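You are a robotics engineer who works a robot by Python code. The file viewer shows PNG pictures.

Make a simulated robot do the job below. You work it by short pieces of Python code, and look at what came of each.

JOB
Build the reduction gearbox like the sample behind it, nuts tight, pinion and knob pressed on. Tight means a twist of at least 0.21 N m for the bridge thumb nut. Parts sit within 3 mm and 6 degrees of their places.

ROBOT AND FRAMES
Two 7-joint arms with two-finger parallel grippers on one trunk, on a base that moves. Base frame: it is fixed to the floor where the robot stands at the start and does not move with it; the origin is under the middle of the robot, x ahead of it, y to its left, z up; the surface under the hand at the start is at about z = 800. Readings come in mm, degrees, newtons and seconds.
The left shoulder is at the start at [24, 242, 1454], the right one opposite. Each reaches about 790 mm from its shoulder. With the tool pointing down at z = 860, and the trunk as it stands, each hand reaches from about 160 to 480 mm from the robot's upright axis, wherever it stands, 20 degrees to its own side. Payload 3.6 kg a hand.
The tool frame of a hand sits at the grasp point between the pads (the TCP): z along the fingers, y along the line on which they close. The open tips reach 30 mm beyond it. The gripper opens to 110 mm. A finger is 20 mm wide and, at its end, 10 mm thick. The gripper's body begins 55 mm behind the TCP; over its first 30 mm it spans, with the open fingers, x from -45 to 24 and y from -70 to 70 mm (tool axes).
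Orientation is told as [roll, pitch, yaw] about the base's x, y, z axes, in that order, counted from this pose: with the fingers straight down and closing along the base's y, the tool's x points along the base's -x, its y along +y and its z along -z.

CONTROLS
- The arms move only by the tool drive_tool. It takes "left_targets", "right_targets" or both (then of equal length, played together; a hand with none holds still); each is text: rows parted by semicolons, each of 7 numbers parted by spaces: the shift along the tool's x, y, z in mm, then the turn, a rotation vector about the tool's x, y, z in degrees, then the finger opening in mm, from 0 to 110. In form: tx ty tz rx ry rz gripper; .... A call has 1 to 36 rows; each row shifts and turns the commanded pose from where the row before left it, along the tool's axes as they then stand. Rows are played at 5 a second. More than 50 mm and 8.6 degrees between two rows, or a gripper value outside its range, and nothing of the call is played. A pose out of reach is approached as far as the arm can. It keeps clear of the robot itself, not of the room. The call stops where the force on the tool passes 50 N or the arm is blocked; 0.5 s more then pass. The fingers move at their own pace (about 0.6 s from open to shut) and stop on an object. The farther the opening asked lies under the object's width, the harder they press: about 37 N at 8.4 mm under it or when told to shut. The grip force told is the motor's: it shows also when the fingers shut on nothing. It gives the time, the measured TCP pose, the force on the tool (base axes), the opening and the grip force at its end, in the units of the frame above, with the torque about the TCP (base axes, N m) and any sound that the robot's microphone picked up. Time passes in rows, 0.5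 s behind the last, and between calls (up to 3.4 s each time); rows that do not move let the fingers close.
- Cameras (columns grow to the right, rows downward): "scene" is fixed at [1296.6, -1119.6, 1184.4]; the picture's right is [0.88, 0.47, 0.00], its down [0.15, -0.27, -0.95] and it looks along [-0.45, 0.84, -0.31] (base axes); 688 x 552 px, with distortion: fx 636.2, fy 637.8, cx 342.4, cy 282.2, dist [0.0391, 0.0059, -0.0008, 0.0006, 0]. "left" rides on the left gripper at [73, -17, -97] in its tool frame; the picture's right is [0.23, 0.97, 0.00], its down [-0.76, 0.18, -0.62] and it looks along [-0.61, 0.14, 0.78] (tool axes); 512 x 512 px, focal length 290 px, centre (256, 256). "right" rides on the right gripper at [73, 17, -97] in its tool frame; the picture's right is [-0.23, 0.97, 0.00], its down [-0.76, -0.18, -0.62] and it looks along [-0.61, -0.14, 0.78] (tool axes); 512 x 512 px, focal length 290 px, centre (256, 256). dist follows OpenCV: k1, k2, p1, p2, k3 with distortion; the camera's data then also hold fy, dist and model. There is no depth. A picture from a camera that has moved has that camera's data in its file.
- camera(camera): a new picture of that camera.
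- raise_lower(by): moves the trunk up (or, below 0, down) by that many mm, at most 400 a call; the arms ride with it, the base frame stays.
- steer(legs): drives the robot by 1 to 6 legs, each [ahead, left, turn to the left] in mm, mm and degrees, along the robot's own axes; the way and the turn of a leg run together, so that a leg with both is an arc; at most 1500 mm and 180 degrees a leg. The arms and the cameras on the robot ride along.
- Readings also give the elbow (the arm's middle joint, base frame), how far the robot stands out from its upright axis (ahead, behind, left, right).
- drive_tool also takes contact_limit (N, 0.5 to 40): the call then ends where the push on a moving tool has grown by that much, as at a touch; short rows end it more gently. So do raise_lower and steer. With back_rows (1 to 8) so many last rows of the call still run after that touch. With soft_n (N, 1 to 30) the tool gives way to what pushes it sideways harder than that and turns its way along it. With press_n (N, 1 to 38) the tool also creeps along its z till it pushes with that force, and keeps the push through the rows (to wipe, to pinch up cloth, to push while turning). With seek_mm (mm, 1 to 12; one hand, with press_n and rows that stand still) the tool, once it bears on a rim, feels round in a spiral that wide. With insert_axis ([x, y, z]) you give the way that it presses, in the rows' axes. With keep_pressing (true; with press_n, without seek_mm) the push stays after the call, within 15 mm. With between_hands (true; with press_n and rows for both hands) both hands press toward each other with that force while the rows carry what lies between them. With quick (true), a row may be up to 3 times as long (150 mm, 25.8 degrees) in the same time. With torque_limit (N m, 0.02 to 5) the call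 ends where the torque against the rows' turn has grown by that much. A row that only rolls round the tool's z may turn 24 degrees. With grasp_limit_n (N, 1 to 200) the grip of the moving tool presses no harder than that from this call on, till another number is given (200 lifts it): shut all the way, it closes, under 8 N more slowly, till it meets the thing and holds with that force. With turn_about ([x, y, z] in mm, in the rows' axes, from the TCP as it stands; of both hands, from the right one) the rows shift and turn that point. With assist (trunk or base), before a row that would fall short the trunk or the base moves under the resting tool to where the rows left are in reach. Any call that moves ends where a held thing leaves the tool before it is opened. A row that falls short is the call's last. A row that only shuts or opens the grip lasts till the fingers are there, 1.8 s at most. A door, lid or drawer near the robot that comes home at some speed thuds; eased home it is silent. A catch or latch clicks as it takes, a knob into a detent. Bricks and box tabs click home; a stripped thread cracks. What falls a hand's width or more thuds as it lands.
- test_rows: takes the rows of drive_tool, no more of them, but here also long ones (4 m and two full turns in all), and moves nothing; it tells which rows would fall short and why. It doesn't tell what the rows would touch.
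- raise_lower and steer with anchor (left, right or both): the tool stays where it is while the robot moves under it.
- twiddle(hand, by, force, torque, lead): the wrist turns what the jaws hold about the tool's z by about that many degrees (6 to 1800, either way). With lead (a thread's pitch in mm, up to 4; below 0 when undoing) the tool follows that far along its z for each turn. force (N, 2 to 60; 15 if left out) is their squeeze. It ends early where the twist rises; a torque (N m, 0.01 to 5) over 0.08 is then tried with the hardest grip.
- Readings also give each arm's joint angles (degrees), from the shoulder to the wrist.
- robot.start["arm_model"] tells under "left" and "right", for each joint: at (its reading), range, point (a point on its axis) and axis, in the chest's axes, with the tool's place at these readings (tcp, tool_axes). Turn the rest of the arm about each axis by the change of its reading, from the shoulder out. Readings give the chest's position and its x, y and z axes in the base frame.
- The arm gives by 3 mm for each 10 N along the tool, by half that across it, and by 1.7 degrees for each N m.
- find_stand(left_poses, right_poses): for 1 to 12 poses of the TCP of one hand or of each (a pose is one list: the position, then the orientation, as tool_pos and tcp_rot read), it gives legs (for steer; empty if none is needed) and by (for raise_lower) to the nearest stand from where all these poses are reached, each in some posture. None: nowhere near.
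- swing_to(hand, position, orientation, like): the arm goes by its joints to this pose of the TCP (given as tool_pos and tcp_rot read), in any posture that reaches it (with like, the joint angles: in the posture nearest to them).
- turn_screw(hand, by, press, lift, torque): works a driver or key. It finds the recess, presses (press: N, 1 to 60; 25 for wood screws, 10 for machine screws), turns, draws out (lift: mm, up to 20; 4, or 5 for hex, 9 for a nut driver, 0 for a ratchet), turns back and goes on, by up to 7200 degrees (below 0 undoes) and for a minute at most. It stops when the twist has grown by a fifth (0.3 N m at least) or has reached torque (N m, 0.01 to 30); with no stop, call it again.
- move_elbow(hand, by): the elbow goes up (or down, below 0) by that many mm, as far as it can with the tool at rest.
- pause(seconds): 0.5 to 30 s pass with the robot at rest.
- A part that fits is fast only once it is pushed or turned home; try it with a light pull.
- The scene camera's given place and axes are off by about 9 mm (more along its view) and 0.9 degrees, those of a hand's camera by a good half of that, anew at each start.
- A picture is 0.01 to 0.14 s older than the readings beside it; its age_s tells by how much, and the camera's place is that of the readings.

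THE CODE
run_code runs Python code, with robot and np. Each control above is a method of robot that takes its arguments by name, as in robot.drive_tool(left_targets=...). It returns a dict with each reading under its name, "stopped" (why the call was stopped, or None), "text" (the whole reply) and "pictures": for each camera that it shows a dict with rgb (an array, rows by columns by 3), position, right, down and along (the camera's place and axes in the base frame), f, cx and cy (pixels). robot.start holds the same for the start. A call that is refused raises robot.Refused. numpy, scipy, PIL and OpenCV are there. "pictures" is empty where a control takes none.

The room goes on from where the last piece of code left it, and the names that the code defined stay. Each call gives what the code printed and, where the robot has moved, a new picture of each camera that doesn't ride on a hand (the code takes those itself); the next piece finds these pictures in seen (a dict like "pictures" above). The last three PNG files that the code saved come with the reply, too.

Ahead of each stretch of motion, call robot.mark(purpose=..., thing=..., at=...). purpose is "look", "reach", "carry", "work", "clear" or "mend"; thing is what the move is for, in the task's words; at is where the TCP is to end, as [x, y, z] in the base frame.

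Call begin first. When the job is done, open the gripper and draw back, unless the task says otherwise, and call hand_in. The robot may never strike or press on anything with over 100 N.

Request:
begin()

```text
The code runs in /workdir/runs/start0.
t: 0.0
left_tool_pos: [378.9, 163.0, 1043.6]
left_tcp_rot: [0.1, -0.1, 0.0]
left_wrist_force: [-1.0, 0.9, -0.1]
left_torque: [0.0, -0.03, 0.02]
left_opening: 110.0
left_grasp_force: 0.0
left_joint angles: [10.2, -5.6, -9.5, 101.8, 54.8, -146.6, 67.8]
left_elbow: [101.9, 206.8, 1152.3]
right_tool_pos: [380.7, -156.3, 1053.3]
right_tcp_rot: [0.0, 0.0, 0.0]
right_wrist_force: [-0.6, 0.8, -0.3]
right_torque: [0.0, 0.02, 0.0]
right_opening: 110.3
right_grasp_force: 0.1
right_joint angles: [67.2, 36.4, -99.5, 102.1, -139.3, 85.6, -133.6]
right_elbow: [268.2, -403.5, 1341.2]
trunk travel left (down, up): [-567.0, 196.0]
robot x, y, heading: [-2.5, 0.7, -0.2]
stands out: [440.0, 270.0, 300.0, 471.0]
chest position: [3.9, -0.4, 1453.7]
chest axes: [[0.9999, 0.0, -0.012], [0.0, 1.0, 0.0001], [0.012, -0.0001, 0.9999]]
at 0 s; pictures: scene
```

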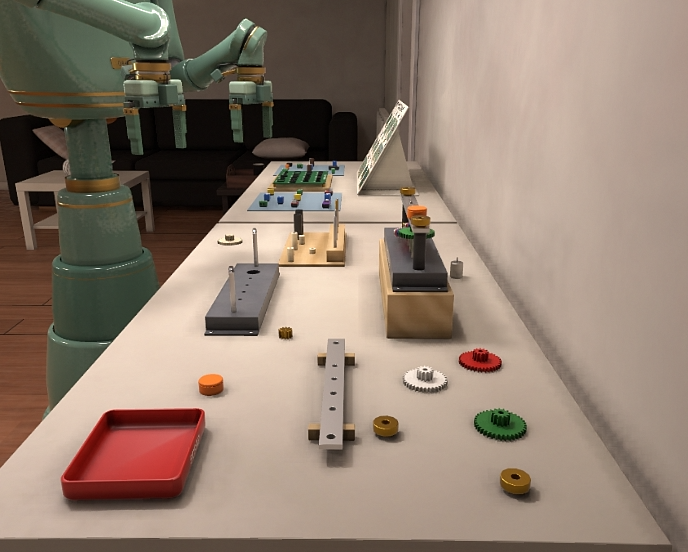

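```python
import numpy as np, cv2, json
from PIL import Image
print(robot.start.keys())
for k,v in robot.start.items():
    if k not in ('pictures','text'): print(k, v)
P={}
for c in ['scene','left','right']:
    r=robot.camera(camera=c)
    p=r['pictures'][c]; P[c]=p
    print(c,{k:v for k,v in p.items() if k!='rgb'})
Image.fromarray(P['scene']['rgb']).resize((688*2,552*2),Image.LANCZOS).save('scene.png')
Image.fromarray(P['left']['rgb']).resize((1024,1024),Image.LANCZOS).save('left.png')
Image.fromarray(P['right']['rgb']).resize((1024,1024),Image.LANCZOS).save('right.png')
```

```text
dict_keys(['stopped', 'text', 't', 'left_tool_pos', 'left_tcp_rot', 'left_wrist_force', 'left_torque', 'left_opening', 'left_grasp_force', 'left_joint angles', 'left_elbow', 'right_tool_pos', 'right_tcp_rot', 'right_wrist_force', 'right_torque', 'right_opening', 'right_grasp_force', 'right_joint angles', 'right_elbow', 'trunk travel left (down, up)', 'robot x, y, heading', 'stands out', 'chest position', 'chest axes', 'pictures', 'arm_model'])
stopped None
t 0.0
left_tool_pos [378.9, 163.0, 1043.6]
left_tcp_rot [0.1, -0.1, 0.0]
left_wrist_force [-1.0, 0.9, -0.1]
left_torque [0.0, -0.03, 0.02]
left_opening 110.0
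left_grasp_force 0.0
left_joint angles [10.2, -5.6, -9.5, 101.8, 54.8, -146.6, 67.8]
left_elbow [101.9, 206.8, 1152.3]
right_tool_pos [380.7, -156.3, 1053.3]
right_tcp_rot [0.0, 0.0, 0.0]
right_wrist_force [-0.6, 0.8, -0.3]
right_torque [0.0, 0.02, 0.0]
right_opening 110.3
right_grasp_force 0.1
right_joint angles [67.2, 36.4, -99.5, 102.1, -139.3, 85.6, -133.6]
right_elbow [268.2, -403.5, 1341.2]
trunk travel left (down, up) [-567.0, 196.0]
robot x, y, heading [-2.5, 0.7, -0.2]
stands out [440.0, 270.0, 300.0, 471.0]
chest position [3.9, -0.4, 1453.7]
chest axes [[0.9999, 0.0, -0.012], [0.0, 1.0, 0.0001], [0.012, -0.0001, 0.9999]]
arm_model {'left': {'at': [10.16, -5.62, -9.48, 101.82, 54.85, -146.62, 67.77], 'range': [[-66.0, 170.0], [-23.0, 147.0], [-147.0, 147.0], [2.0, 144.0], [-164.0, 164.0], [-164.0, 164.0], [-172.0, 172.0]], 'point': [[19.5, 173.8, 0.2], [19.5, 241.8, 0.2], [35.9, 232.6, -91.4], [102.6, 206.4, -299.8], [197.4, 189.7, -291.0], [375.9, 162.2, -215.2], [376.5, 162.2, -270.2]], 'axis': [[0.0, -1.0, 0.0001], [0.9843, 0.0, 0.1767], [-0.1759, 0.098, 0.9795], [-0.1792, -0.9816, 0.066], [-0.9114, 0.1403, -0.3869], [-0.8075, -0.3275, 0.4906], [-0.0119, 0.0002, 0.9999]], 'slides': [False, False, False, False, False, False, False], 'tcp': [378.1, 162.2, -405.2], 'tool_axes': [[-0.9999, 0.0, -0.0119], [0.0, 1.0, -0.0002], [0.0119, -0.0002, -0.9999]]}, 'right': {'at': [67.2, 36.4, -99.46, 102.12, -139.3, 85.59, -133.62], 'range': [[-66.0, 170.0], [-23.0, 147.0], [-147.0, 147.0], [2.0, 144.0], [-164.0, 164.0], [-164.0, 164.0], [-172.0, 172.0]], 'point': [[19.5, -173.6, 0.3], [19.5, -241.6, 0.3], [88.9, -297.2, -28.9], [264.9, -403.6, -108.0], [317.5, -332.7, -147.2], [378.2, -156.3, -206.8], [378.8, -156.3, -261.8]], 'axis': [[0.0, -1.0, 0.0001], [-0.3872, -0.0001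, -0.922], [0.7421, -0.5935, -0.3116], [0.4718, 0.1323, 0.8717], [0.3097, 0.9008, -0.3044], [-0.621, 0.5972, -0.5077], [0.0118, -0.0002, -0.9999]], 'slides': [False, False, False, False, False, False, False], 'tcp': [380.4, -156.3, -396.8], 'tool_axes': [[-0.9999, -0.0001, -0.0118], [-0.0001, 1.0, -0.0002], [0.0118, -0.0002, -0.9999]]}}
scene {'position': array([ 1296.6, -1119.6,  1184.4]), 'right': array([0.8803, 0.4743, 0.    ]), 'down': array([ 0.1472, -0.2732, -0.9506]), 'along': array([-0.4509,  0.8369, -0.3103]), 'f': 636.2, 'cx': 342.4, 'cy': 282.2, 'fy': 637.8, 'dist': array([ 0.0391,  0.0059, -0.0008,  0.0006,  0.    ]), 'model': 'radial', 'age_s': 0.07}
left {'position': array([ 305.9,  144.9, 1141.2]), 'right': array([-2.269e-01,  9.739e-01, -3.000e-04]), 'down': array([0.7612, 0.1775, 0.6237]), 'along': array([ 0.6075,  0.1413, -0.7817]), 'f': 289.8, 'cx': 256.0, 'cy': 256.0, 'age_s': 0.03}
right {'position': array([ 308.3, -140.2, 1148.2]), 'right': array([2.265e-01, 9.741e-01, 1.000e-04]), 'down': array([ 0.7621, -0.1772,  0.6228]), 'along': array([ 0.6066, -0.1409, -0.7824]), 'f': 289.8, 'cx': 256.0, 'cy': 256.0, 'age_s': 0.036}
at 0 s; pictures: scene.png, left.png, right.png
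```

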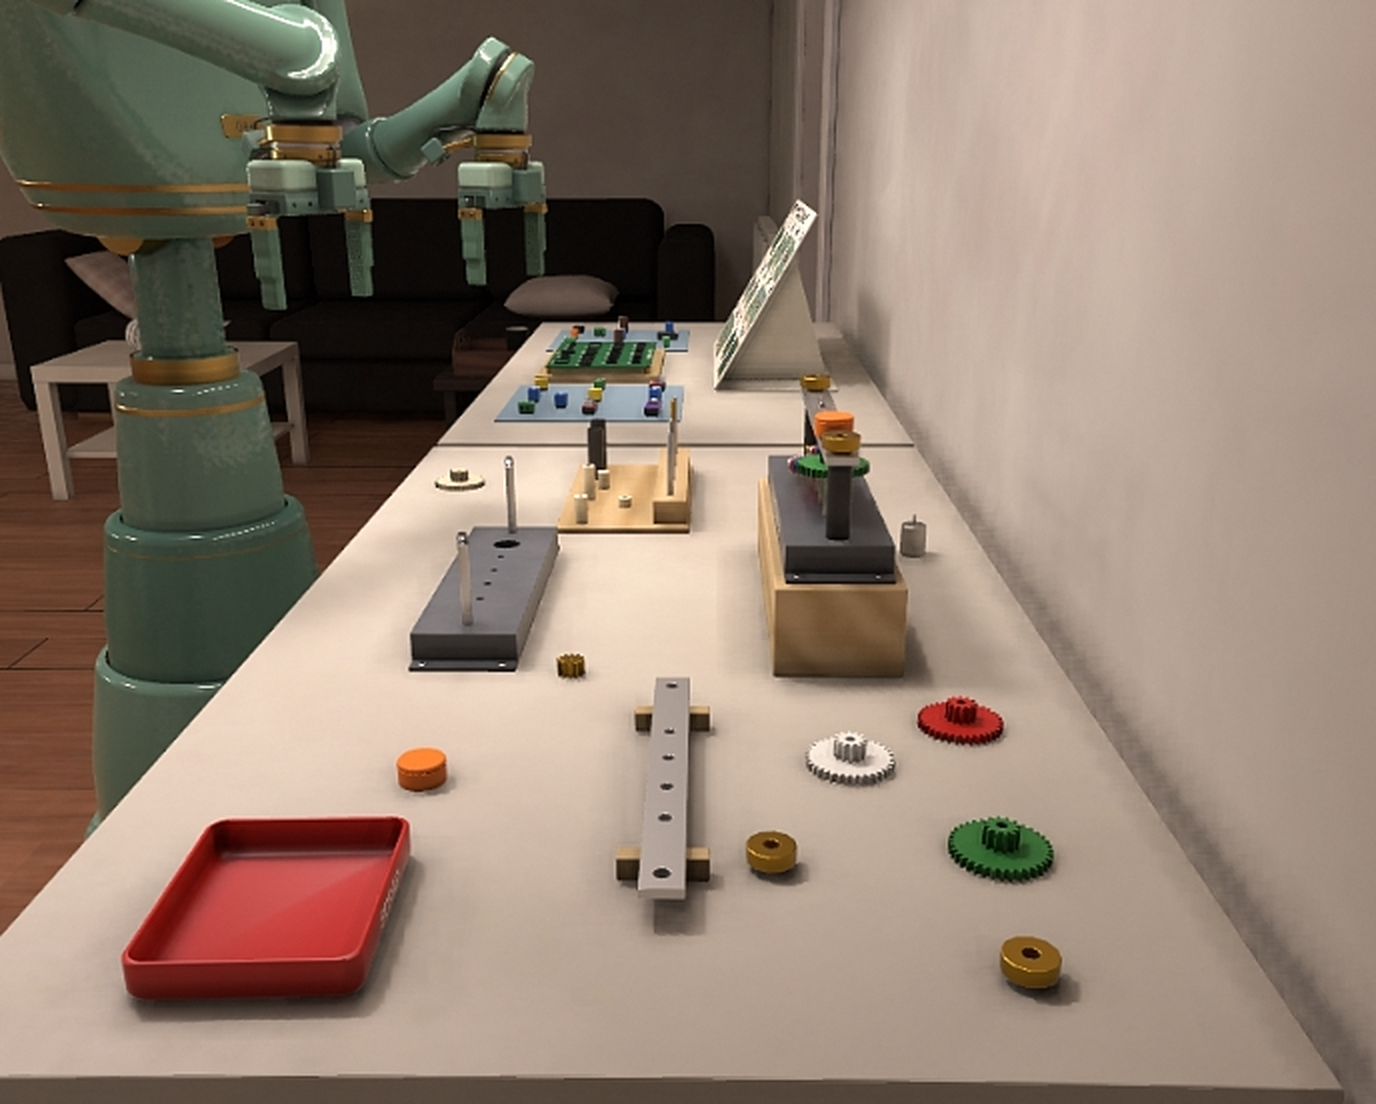

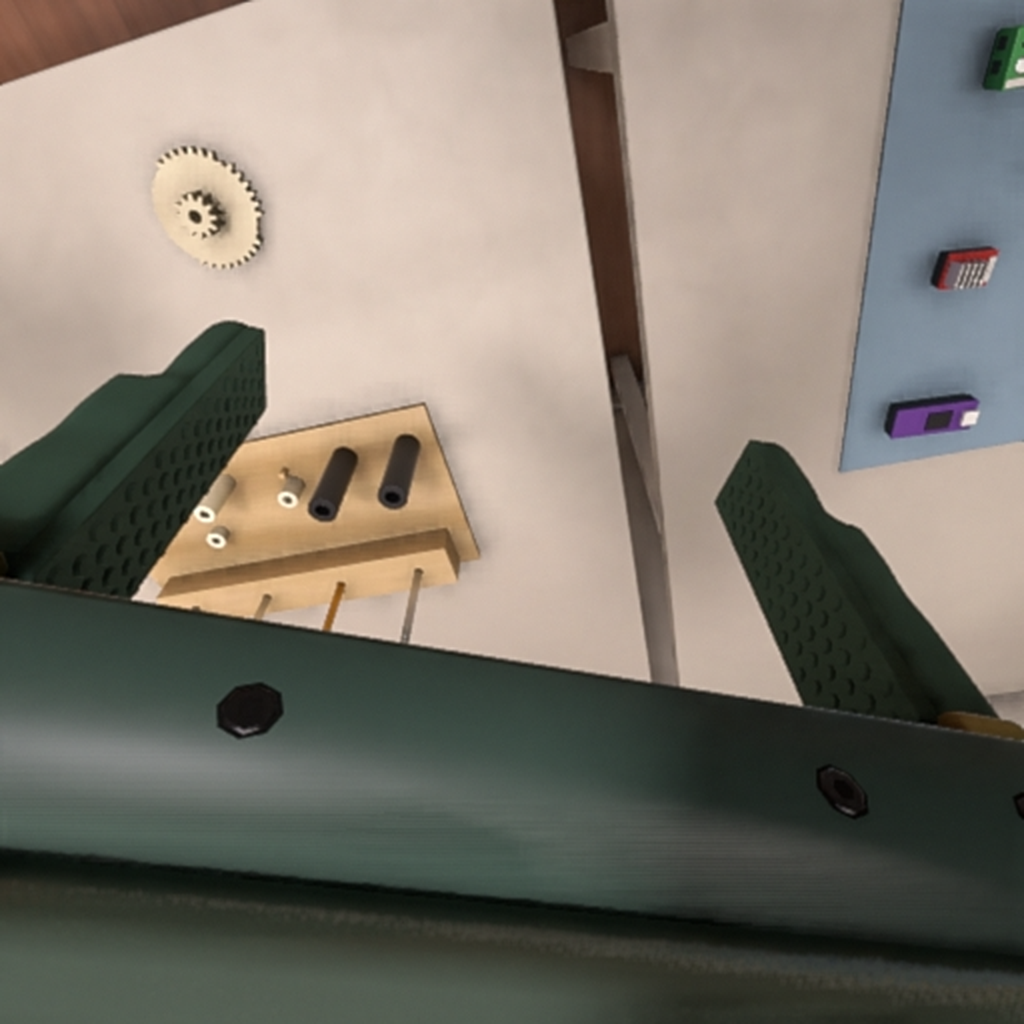

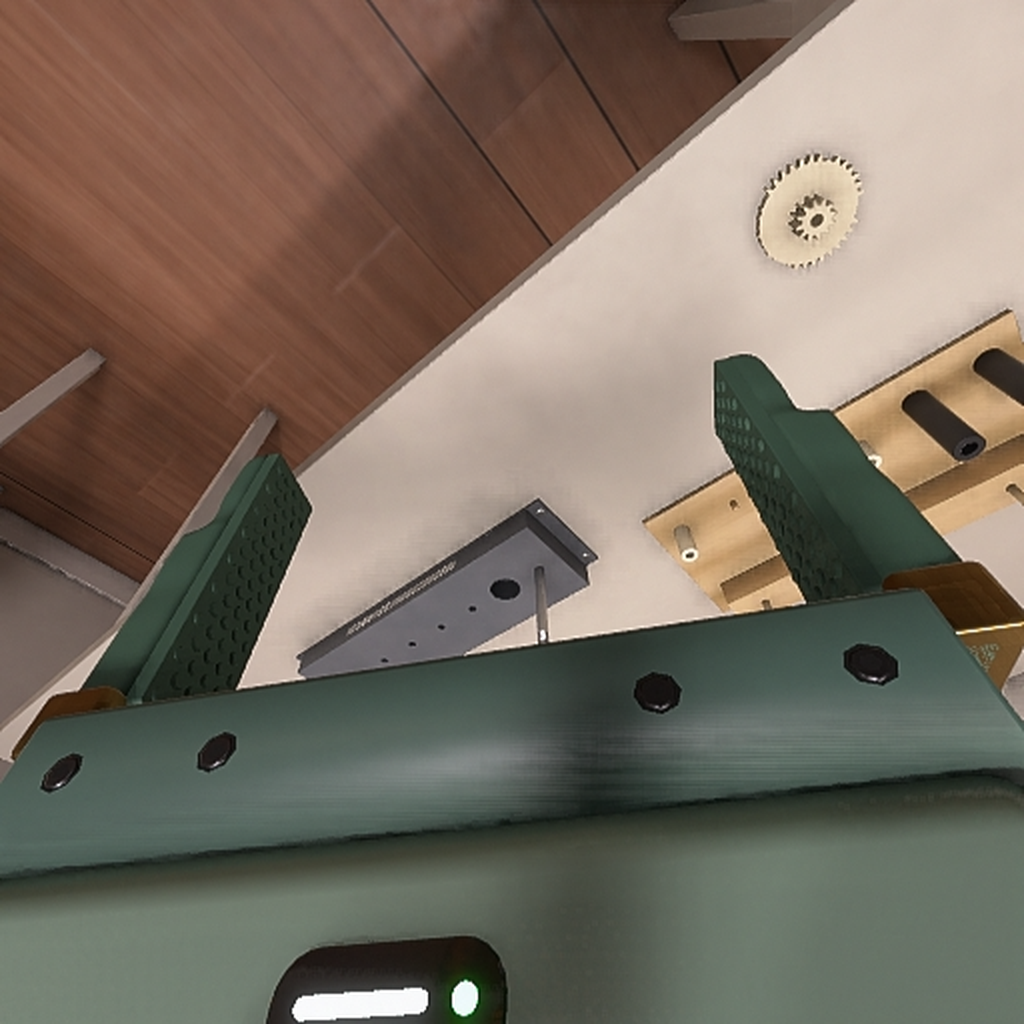

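```python
def grab(c,n=6):
    ims=[];p=None
    for i in range(n):
        p=robot.camera(camera=c)['pictures'][c]; ims.append(p['rgb'].astype(np.float32))
    p=dict(p); p['rgb']=np.clip(np.mean(ims,0),0,255).astype(np.uint8); return p
def crop(p,x0,y0,x1,y1,s,name,grid=0,gamma=1.0):
    im=p['rgb'] if isinstance(p,dict) else p
    a=im[y0:y1,x0:x1]
    if gamma!=1: a=(255*(a/255.)**gamma).astype(np.uint8)
    a=cv2.resize(a,None,fx=s,fy=s,interpolation=cv2.INTER_CUBIC)
    a=np.ascontiguousarray(a)
    if grid:
        for x in range((x0//grid+1)*grid,x1,grid):
            X=int((x-x0+0.5)*s); cv2.line(a,(X,0),(X,8),(0,255,255),1); cv2.putText(a,str(x),(X-12,20),0,0.4,(0,255,255),1)
        for y in range((y0//grid+1)*grid,y1,grid):
            Y=int((y-y0+0.5)*s); cv2.line(a,(0,Y),(8,Y),(0,255,255),1); cv2.putText(a,str(y),(10,Y+4),0,0.4,(0,255,255),1)
    if name: Image.fromarray(a).save(name)
    return a
S0=grab('scene',10); L0=grab('left'); R0=grab('right')
crop(S0,360,175,480,345,7,'a.png',10,0.8)
crop(S0,195,185,365,345,7,'b.png',10,0.8)
crop(S0,270,315,550,510,4,'c.png',20)
```

```text
at 0 s; pictures: a.png, b.png, c.png
```

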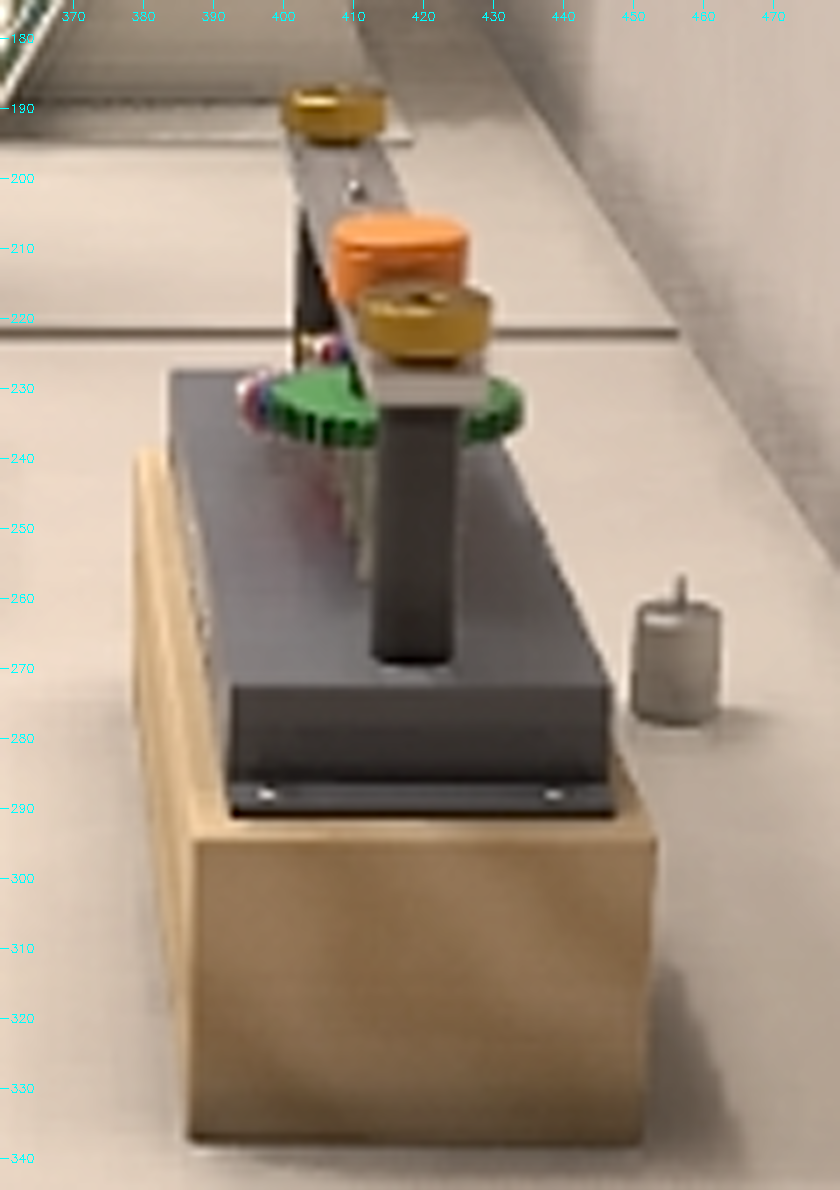

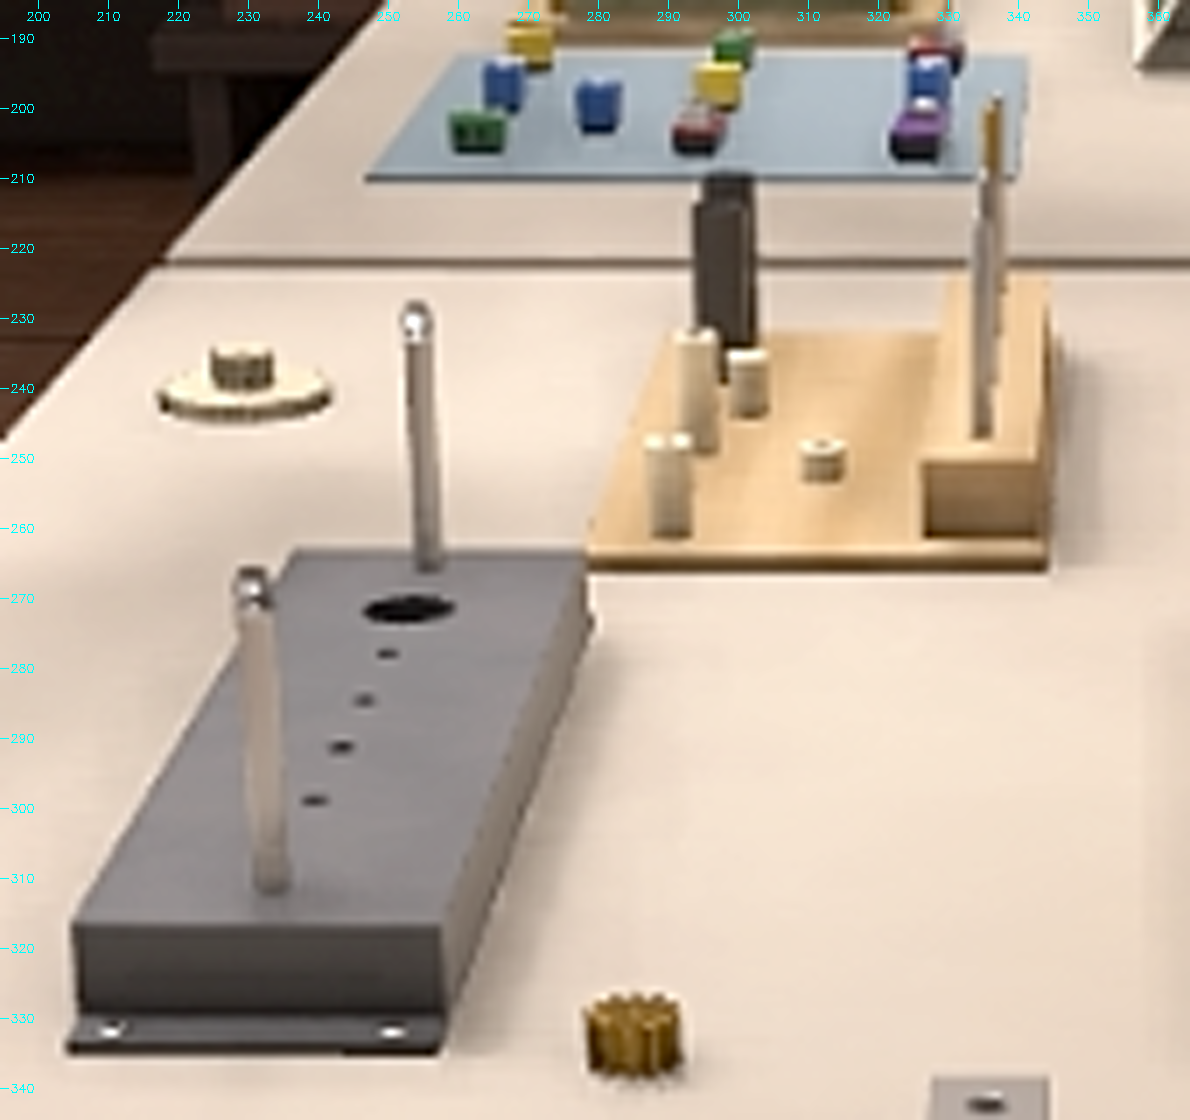

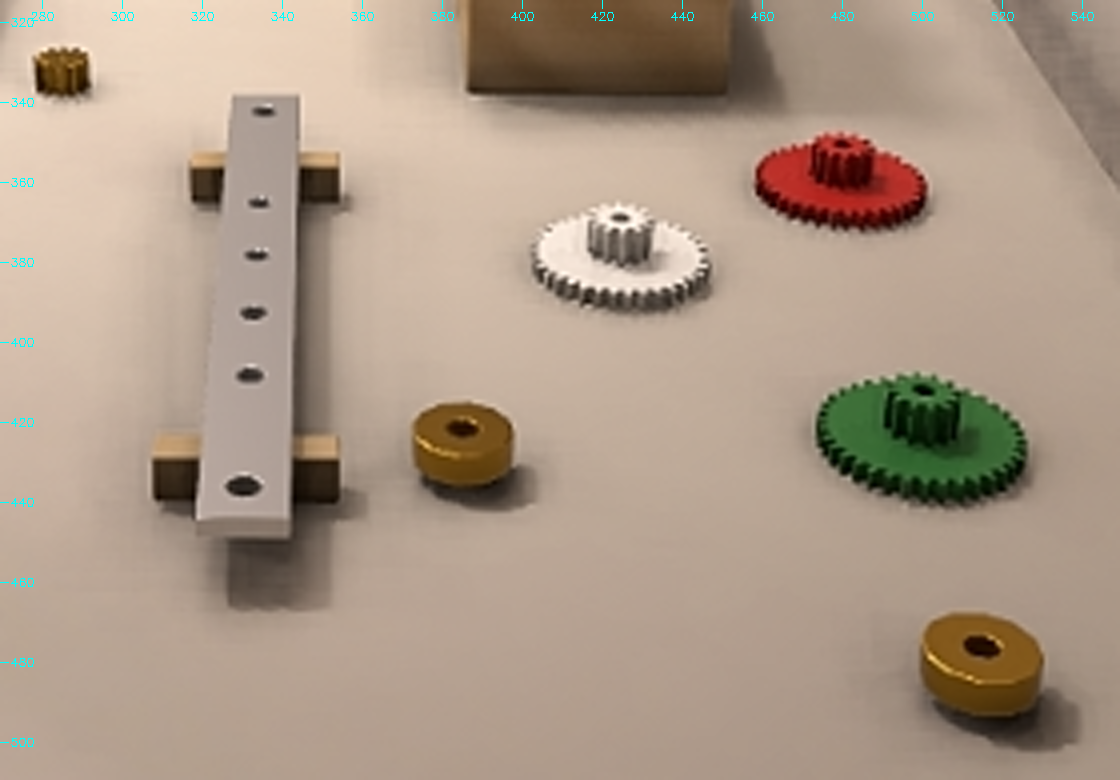

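```python
from scipy.spatial.transform import Rotation as Rot
def ray(p,u,v):
    if 'dist' in p:
        K=np.array([[p['f'],0,p['cx']],[0,p['fy'],p['cy']],[0,0,1]])
        x,y=cv2.undistortPoints(np.array([[[u,v]]],float),K,np.array(p['dist']))[0,0]
    else:
        x,y=(u-p['cx'])/p['f'],(v-p['cy'])/p['f']
    d=x*np.array(p['right'])+y*np.array(p['down'])+np.array(p['along'])
    return np.array(p['position'],float),d/np.linalg.norm(d)
def onz(p,u,v,z):
    o,d=ray(p,u,v); return o+d*(z-o[2])/d[2]
def proj(p,X):
    X=np.atleast_2d(np.array(X,float))-np.array(p['position'])
    c=np.stack([X@np.array(p['right']),X@np.array(p['down']),X@np.array(p['along'])],1)
    x=c[:,0]/c[:,2];y=c[:,1]/c[:,2]
    if 'dist' in p:
        k1,k2,p1,p2,k3=p['dist'];r2=x*x+y*y;f=1+k1*r2+k2*r2*r2
        x,y=x*f+2*p1*x*y+p2*(r2+2*x*x),y*f+p1*(r2+2*y*y)+2*p2*x*y
        return np.stack([p['f']*x+p['cx'],p['fy']*y+p['cy']],1).squeeze()
    return np.stack([p['f']*x+p['cx'],p['f']*y+p['cy']],1).squeeze()
def tri(obs):
    A=np.zeros((3,3));b=np.zeros(3);rs=[]
    for p,u,v in obs:
        o,d=ray(p,u,v);M=np.eye(3)-np.outer(d,d);A+=M;b+=M@o;rs.append((o,M))
    X=np.linalg.solve(A,b)
    return X,[round(float(np.linalg.norm(M@(X-o))),2) for o,M in rs]
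np.set_printoptions(precision=1,suppress=True,linewidth=160)
pts={'cream':(229.5,241,806),'pinion':(285,334,805),'motor':(456,276,800),'red':(480,359,806),'white':(425,377,806),'green':(500,421,806),'nut1':(385,427,806),'nut2':(515,482,806),'knob':(211,386,806),
'baseFL':(204.5,334.5,800),'baseFR':(257,334.5,800),'blockL':(386.5,337.5,800),'blockR':(451,337.5,800),'rackL':(278,266,800),'rackR':(344,266,800),'bridge_near':(330.5,436,820),'bridge_far':(335.5,342,820),
'tray':(135,460,800),'tableL':(0,468,800),'tableL2':(216,223,800),'tableR2':(456,223,800),'tableNR':(670,543,800),'tableNL':(0,537,800)}
for k,(u,v,z) in pts.items(): print(k,onz(S0,u,v,z))
print(tri([(L0,97.5,108),(R0,408,109.5)]), tri([(L0,97.5,108),(R0,408,109.5),(S0,229,234.5)]))
crop(L0,60,180,260,330,6,'a.png',10)
crop(R0,140,230,340,350,6,'b.png',10)
crop(R0,310,140,512,320,6,'c.png',10)
```

```text
cream [359.8  51.2 806. ]
pinion [ 789.1 -363.8  805. ]
motor [919.5  60.2 800. ]
red [1079.7 -311.7  806. ]
white [1032.6 -400.5  806. ]
green [1148.7 -464.   806. ]
nut1 [1038.4 -539.   806. ]
nut2 [1191.8 -570.6  806. ]
knob [ 801.2 -553.9  806. ]
baseFL [ 673.3 -414.6  800. ]
baseFR [ 745.1 -376.1  800. ]
blockL [ 927.4 -291.4  800. ]
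blockR [1014.5 -244.3  800. ]
rackL [566.2 -50.6 800. ]
rackR [688.8  15.5 800. ]
bridge_near [1004.7 -604.4  820. ]
bridge_far [ 889.1 -384.1  820. ]
tray [ 830.7 -712.6  800. ]
tableL [ 719.7 -786.1  800. ]
tableL2 [191.2 208.9 800. ]
tableR2 [764.5 517.7 800. ]
tableNR [1326.4 -583.   800. ]
tableNL [ 813.8 -850.8  800. ]
(array([410.5,   0.4, 812. ]), [1.92, 1.92]) (array([403.6,   0.2, 832.3]), [8.56, 8.16, 6.27])
at 0 s; pictures: a.png, b.png, c.png
```

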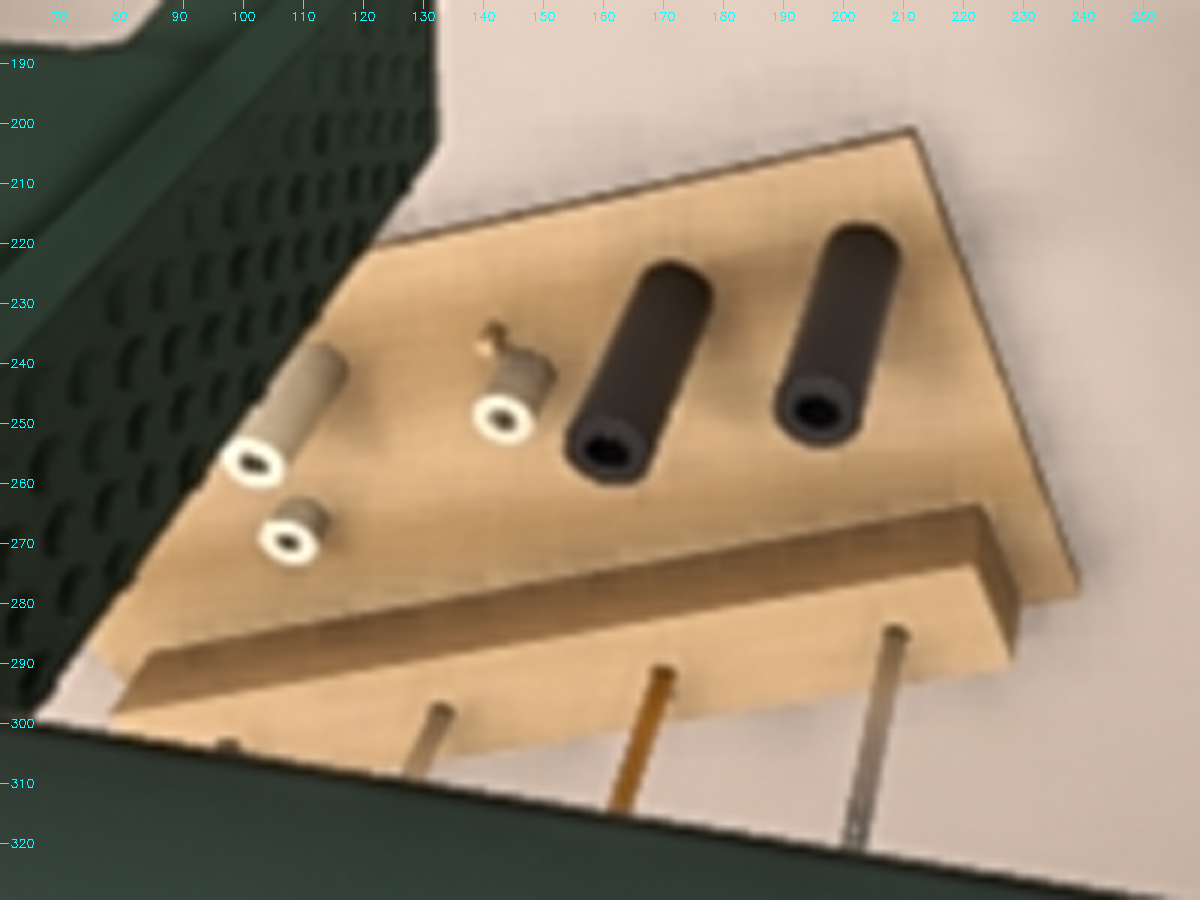

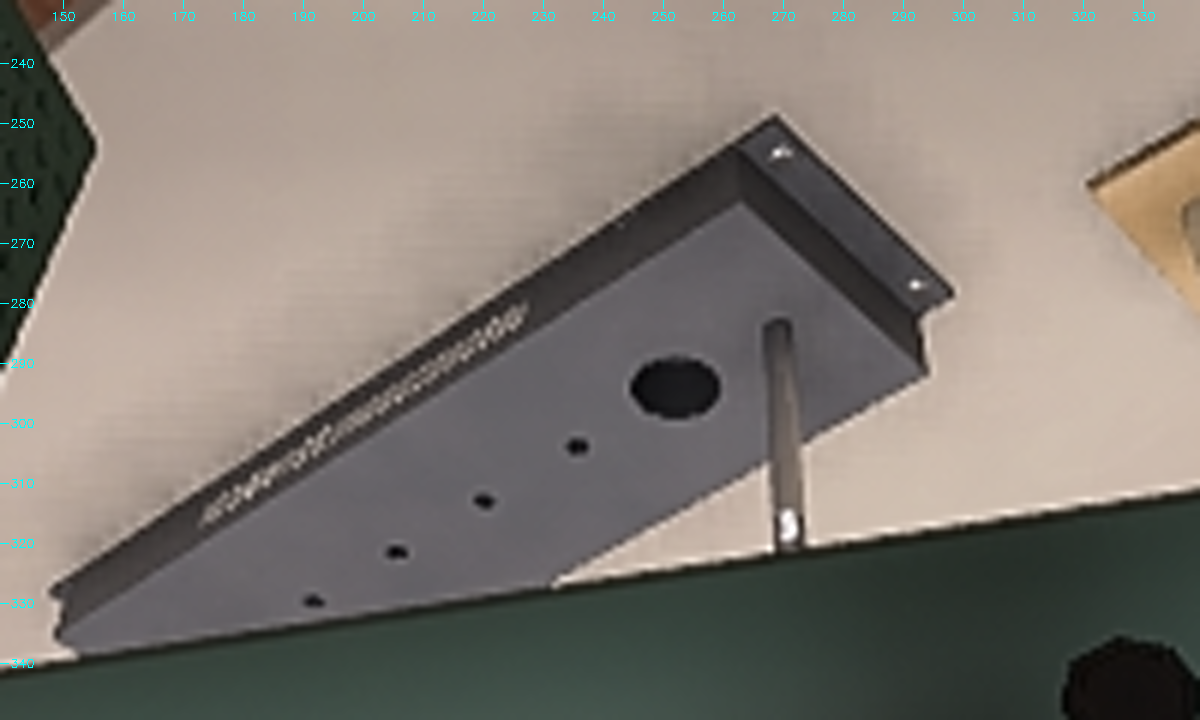

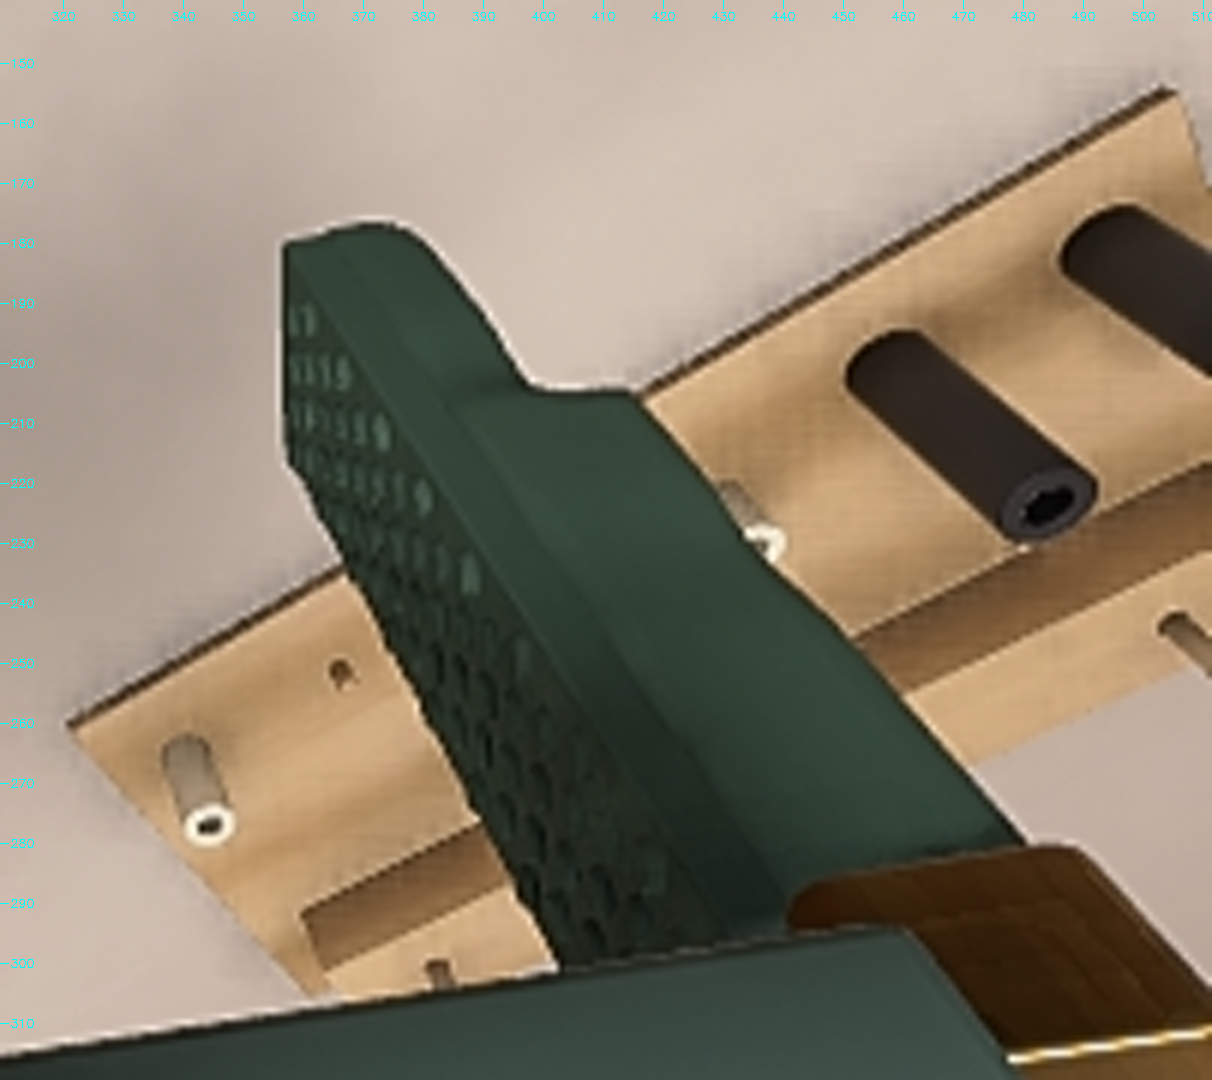

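```python
import time
a=crop(S0,115,95,285,165,7,None,10,0.7)
Image.fromarray(a).save('a.png')
a=crop(L0,60,60,150,220,6,None,10,0.8); b=crop(L0,340,200,440,360,6,None,10,0.8)
Image.fromarray(np.hstack([a,b])).save('b.png')
a=crop(R0,90,200,180,360,6,None,10,0.8); b=crop(R0,345,65,445,225,6,None,10,0.8)
Image.fromarray(np.hstack([a,b])).save('c.png')
def Rtool(rpy): return Rot.from_euler('xyz',rpy,degrees=True).as_matrix()@np.diag([-1.,1,-1])
st=robot.start
for h,p in (('left',L0),('right',R0)):
    R=Rtool(st[h+'_tcp_rot']);t=np.array(st[h+'_tool_pos'])
    print(h,R.T@(p['position']-t)); print(np.round(R.T@np.array([p['right'],p['down'],p['along']]).T,4).T.tolist())
    for sy in (-55,55):
        for sx in (-10,10):
            X=t+R@np.array([sx,sy,30]); print(sx,sy,proj(p,X),proj(S0,X))
```

```text
left [ 72.8 -17.9 -97.8]
[[0.2269, 0.9739, 0.0016], [-0.7623, 0.1786, -0.6221], [-0.6061, 0.1399, 0.783]]
-10 -55 [146.7 210.1] [249.6 150.6]
10 -55 [146.7 172.7] [242.7 150.1]
-10 55 [350.7 250. ] [276.1 146. ]
10 55 [367.3 219.7] [269.4 145.6]
right [ 72.4  16.1 -94.9]
[[-0.2265, 0.9741, -0.0001], [-0.7621, -0.1772, -0.6228], [-0.6066, -0.1409, 0.7824]]
-10 -55 [163.  251.6] [150.1 162. ]
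10 -55 [146.2 220.9] [142.3 161.3]
-10 55 [371.2 211.4] [189.2 155.9]
10 55 [371.9 173.3] [181.7 155.3]
at 0 s; pictures: a.png, b.png, c.png
```

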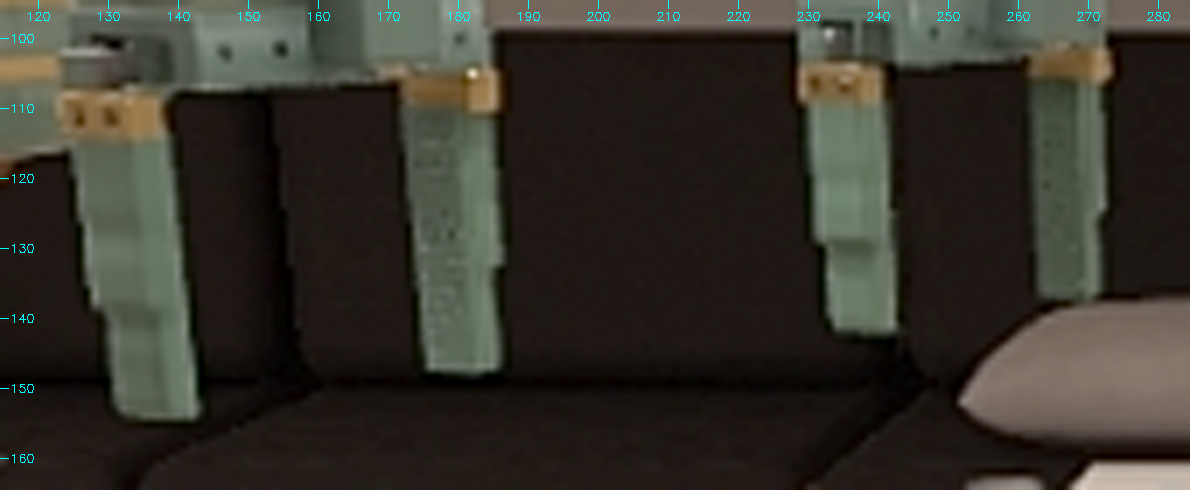

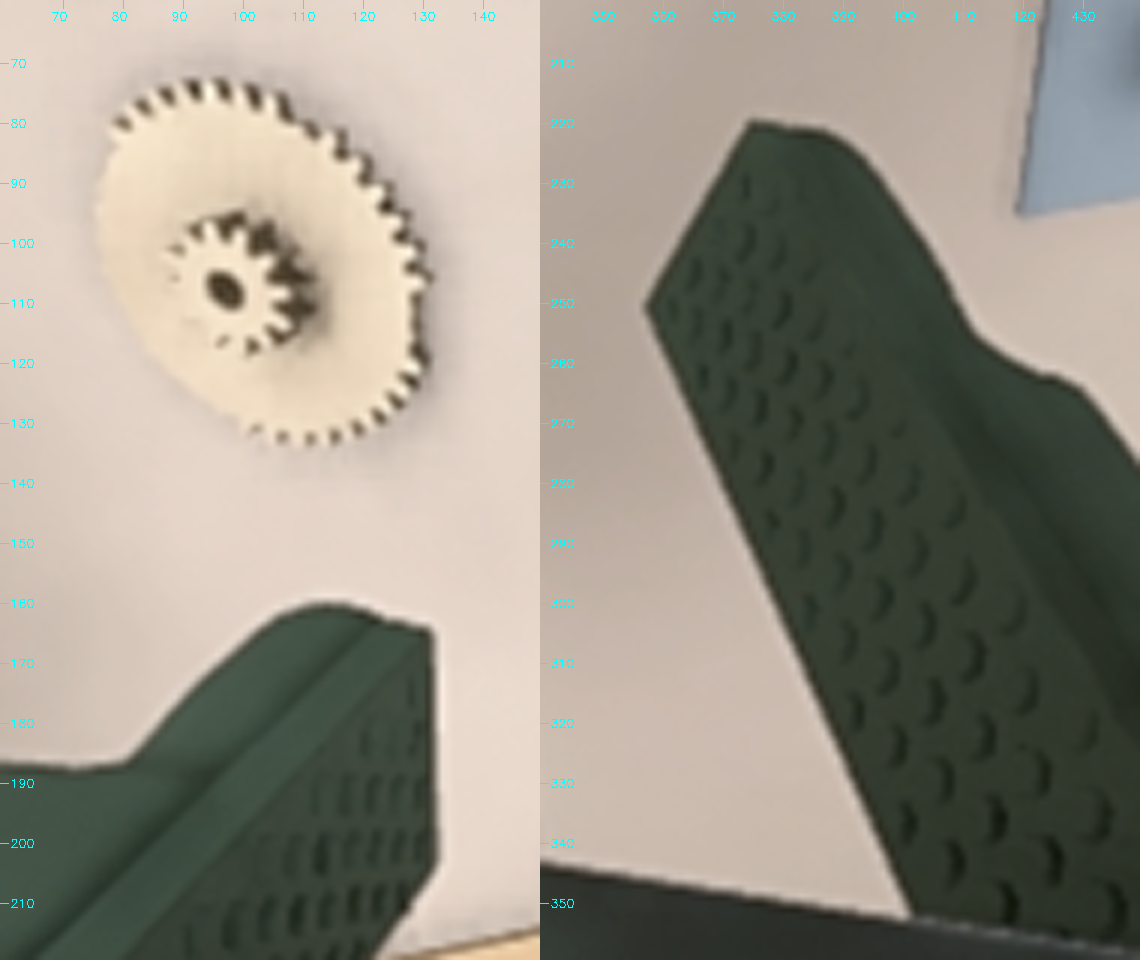

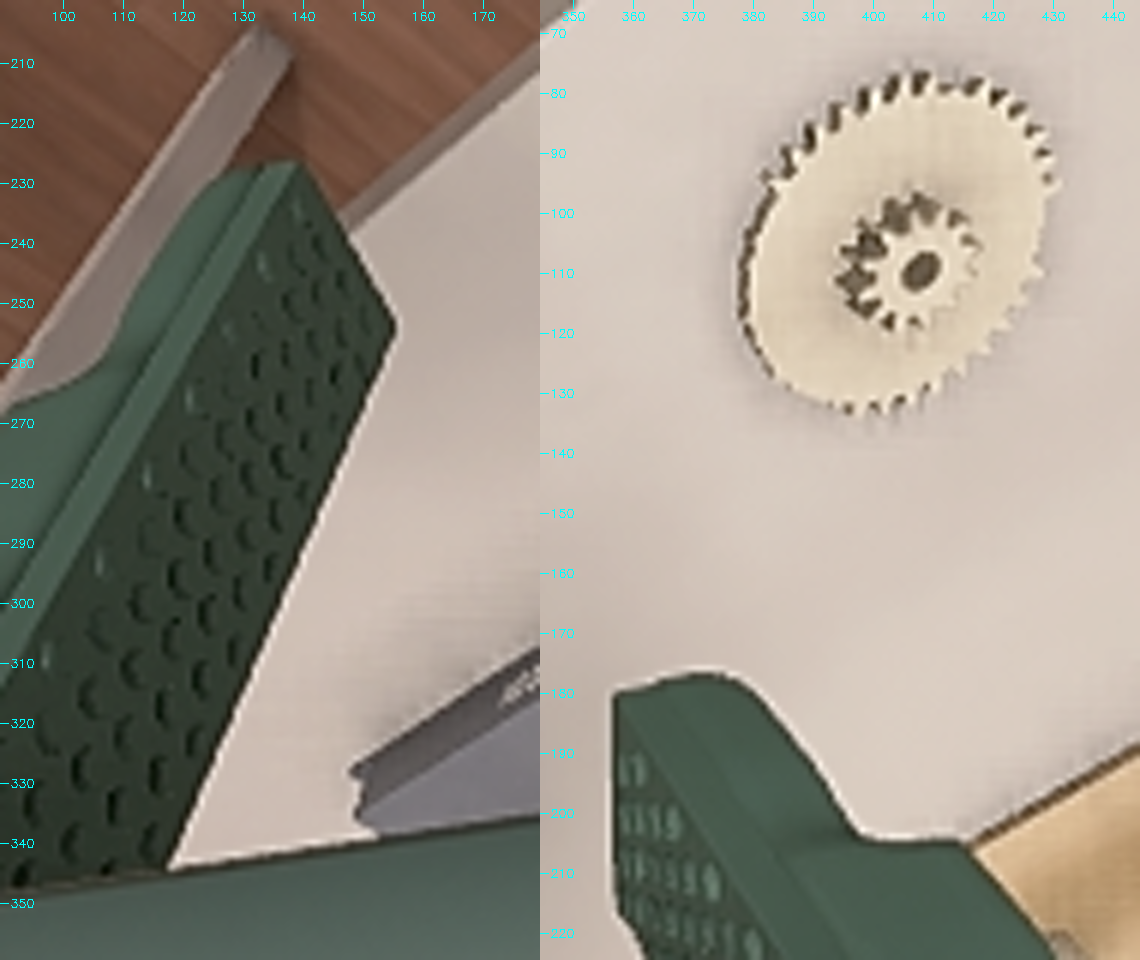

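```python
for i in range(3):
    r=robot.camera(camera='right'); print({k:v for k,v in r.items() if k not in('pictures',)}); print(r['pictures']['right']['position'])
print([m for m in dir(robot) if not m.startswith('_')])
```

```text
{'stopped': None, 'text': 'taken', 'taken': ''}
[ 308.3 -140.2 1148.2]
{'stopped': None, 'text': 'taken', 'taken': ''}
[ 308.3 -140.2 1148.2]
{'stopped': None, 'text': 'taken', 'taken': ''}
[ 308.3 -140.2 1148.2]
['Refused', 'start']
at 0 s; pictures: none, as the robot has not moved
```

```python
from scipy.optimize import least_squares
def camaxes(p): 
    A=np.array([p['right'],p['down'],p['along']]).T
    U,_,Vt=np.linalg.svd(A); return U@Vt
def corr(p,d):
    # d: 3 pos (camera axes, mm), 3 rot (camera axes, deg)
    A=camaxes(p); q=dict(p)
    q['position']=np.array(p['position'])+A@d[:3]
    B=A@Rot.from_rotvec(np.radians(d[3:6])).as_matrix()
    q['right'],q['down'],q['along']=B.T
    return q
fing={'left':[((10,-55,30),(131.5,164.5)),((-10,-55,30),(132.5,203.5)),((10,55,30),(374.5,219.7)),((-10,55,30),(357,250.5))],
      'right':[((10,-55.15,30),(138.7,226.5)),((-10,-55.15,30),(155.5,254)),((10,55.15,30),(356.7,180)),((-10,55.15,30),(357.3,216.5))]}
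sf=[('right',(-10,-55,30),(143,153.8)),('right',(10,55,30),(175.3,147.5)),('left',(-10,-55,30),(242.7,142)),('left',(10,55,30),(263,137))]
shared={'cream':{'L':(97,107.8),'R':(408,109.7),'S':(229,234.5)},
 'rackFar':{'L':(211.8,201.5),'R':(505,155),'S':(290.5,232)},
 'rackNear':{'R':(321,260.5),'S':(277.5,264)},
 'blackA':{'L':(160.5,254.3),'R':(484.3,223.3),'S':(297.5,213)},
 'blackB':{'L':(195.6,247.8),'S':(298.7,209.8)},
 'sp1':{'R':(344.4,277),'S':(290,247.3)},
 'sp2':{'L':(102,256.7),'S':(294,232)},
 'sp3':{'L':(107.5,269.8),'S':(312,248)},
 'sp4':{'L':(143.5,249.3),'R':(436,230),'S':(301.3,235)},
 'big':{'R':(252,294),'S':(252.8,271.5)},
 'h1':{'R':(235.7,303.8),'S':(249.8,278)},'h2':{'R':(220.2,313),'S':(246.6,284.6)},'h3':{'R':(205.5,321.4),'S':(243.3,291.3)},'h4':{'R':(191.8,329.6),'S':(239.5,298.8)},
 'bc1':{'R':(263,263),'S':(236.5,263)},'bc2':{'R':(294,292),'S':(278,263)},'bc3':{'R':(149,336),'S':(205,316.7)}}
C0={'L':L0,'R':R0,'S':S0}
names=list(shared)
X0=np.array([tri([(C0[c],*uv) for c,uv in shared[n].items()])[0] for n in names])
def res(x,show=False):
    C={'L':corr(L0,x[0:6]),'R':corr(R0,x[6:12]),'S':corr(S0,x[12:18])}
    X=x[18:].reshape(-1,3);r=[]
    for h,c in (('left','L'),('right','R')):
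        R=Rtool(st[h+'_tcp_rot']);t=np.array(st[h+'_tool_pos'])
        for q,uv in fing[h]: r+=list((proj(C[c],t+R@np.array(q))-uv)/1.0)
    for h,q,uv in sf:
        R=Rtool(st[h+'_tcp_rot']);t=np.array(st[h+'_tool_pos']); r+=list((proj(C['S'],t+R@np.array(q))-uv)/0.7)
    if show: print(np.array(r))
    for n,Xi in zip(names,X):
        e=[]
        for c,uv in shared[n].items(): e+=list((proj(C[c],Xi)-uv)/0.5)
        r+=e
        if show: print(n,Xi,np.array(e)*0.5)
    r+=list(x[0:6]/[4,4,8,.5,.5,.5])+list(x[6:12]/[4,4,8,.5,.5,.5])+list(x[12:18]/[7,7,14,.9,.9,.9])
    return np.array(r)
s=least_squares(res,np.r_[np.zeros(18),X0.ravel()]); print(np.round(s.x[:18].reshape(3,6),2).tolist()); res(s.x,True);
DL,DR,DS=s.x[:6],s.x[6:12],s.x[12:18]
Sc=corr(S0,DS)
for k,(u,v,z) in pts.items(): print(k,onz(Sc,u,v,z))
```

```text
[[2.44, 0.27, 12.94, 0.27, -0.29, -0.58], [4.48, -2.84, -4.89, -0.42, 0.3, 0.33], [3.84, 1.73, 0.27, -0.75, 0.29, 0.48]]
[ 0.3 -1.   0.5  1.8  0.3 -1.5 -1.1  0.8  0.2 -0.4  0.4  1.3 -0.3 -0.4 -0.3 -0.7 -0.2  0.  -0.8 -0.8  0.7 -0.4  0.2 -0.5]
cream [411.3   7.4 817.5] [-0.2 -0.3  0.1  0.1  0.8  0.2]
rackFar [494.4 131.7 804.5] [ 0.   0.3  0.  -0.1 -0.3  0.2]
rackNear [609.7 -99.  804.4] [ 0.2  0.2 -0.3  0.2]
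blackA [544.   86.  864.5] [ 0.1  0.3  0.  -0.  -0.5  0.4]
blackB [524.9 124.8 863.4] [-0.  -0.1  0.1 -0.1]
sp1 [623.5 -71.1 834.3] [ 0.  0. -0.  0.]
sp2 [583.7   8.1 843.4] [ 0.   0.  -0.1  0. ]
sp3 [632.8   0.4 816.1] [-0.  -0.   0.1 -0. ]
sp4 [573.4  54.6 825.5] [ 0.2 -0.3 -0.2  0.2  0.  -0.3]
big [ 634.6 -215.9  826.3] [ 0.  0. -0.  0.]
h1 [ 651.1 -247.9  825.9] [-0.1 -0.1  0.1 -0. ]
h2 [ 667.3 -279.9  825.9] [-0.1 -0.   0.1 -0. ]
h3 [ 683.1 -311.4  826.1] [ 0.2  0.1 -0.2  0.1]
h4 [ 699.1 -343.3  826.1] [ 0.1  0.1 -0.1  0. ]
bc1 [ 575.  -185.   825.9] [-0.1 -0.1  0.1 -0.1]
bc2 [ 646.1 -149.6  826. ] [-0.  -0.   0.1 -0. ]
bc3 [ 698.4 -427.6  825.3] [-0.3 -0.2  0.3 -0.1]
cream [417.3  -2.9 806. ]
pinion [ 815.  -389.1  805. ]
motor [949.4   3.  800. ]
red [1096.7 -342.   806. ]
white [1049.8 -425.2  806. ]
green [1161.4 -485.9  806. ]
nut1 [1053.1 -556.4  806. ]
nut2 [1202.1 -587.5  806. ]
knob [ 822.  -569.1  806. ]
baseFL [ 701.5 -436.   800. ]
baseFR [ 772.  -400.2  800. ]
blockL [ 950.  -321.8  800. ]
blockR [1034.8 -278.3  800. ]
rackL [609.7 -96.5 800. ]
rackR [728.7 -36.5 800. ]
bridge_near [1019.4 -618.9  820. ]
bridge_far [ 911.8 -409.6  820. ]
tray [ 846.8 -721.4  800. ]
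tableL [ 736.  -791.7  800. ]
tableL2 [263.4 141.6 800. ]
tableR2 [813.2 414.2 800. ]
tableNR [1333.3 -600.1  800. ]
tableNL [ 826.8 -855.3  800. ]
at 0 s; pictures: none, as the robot has not moved
```

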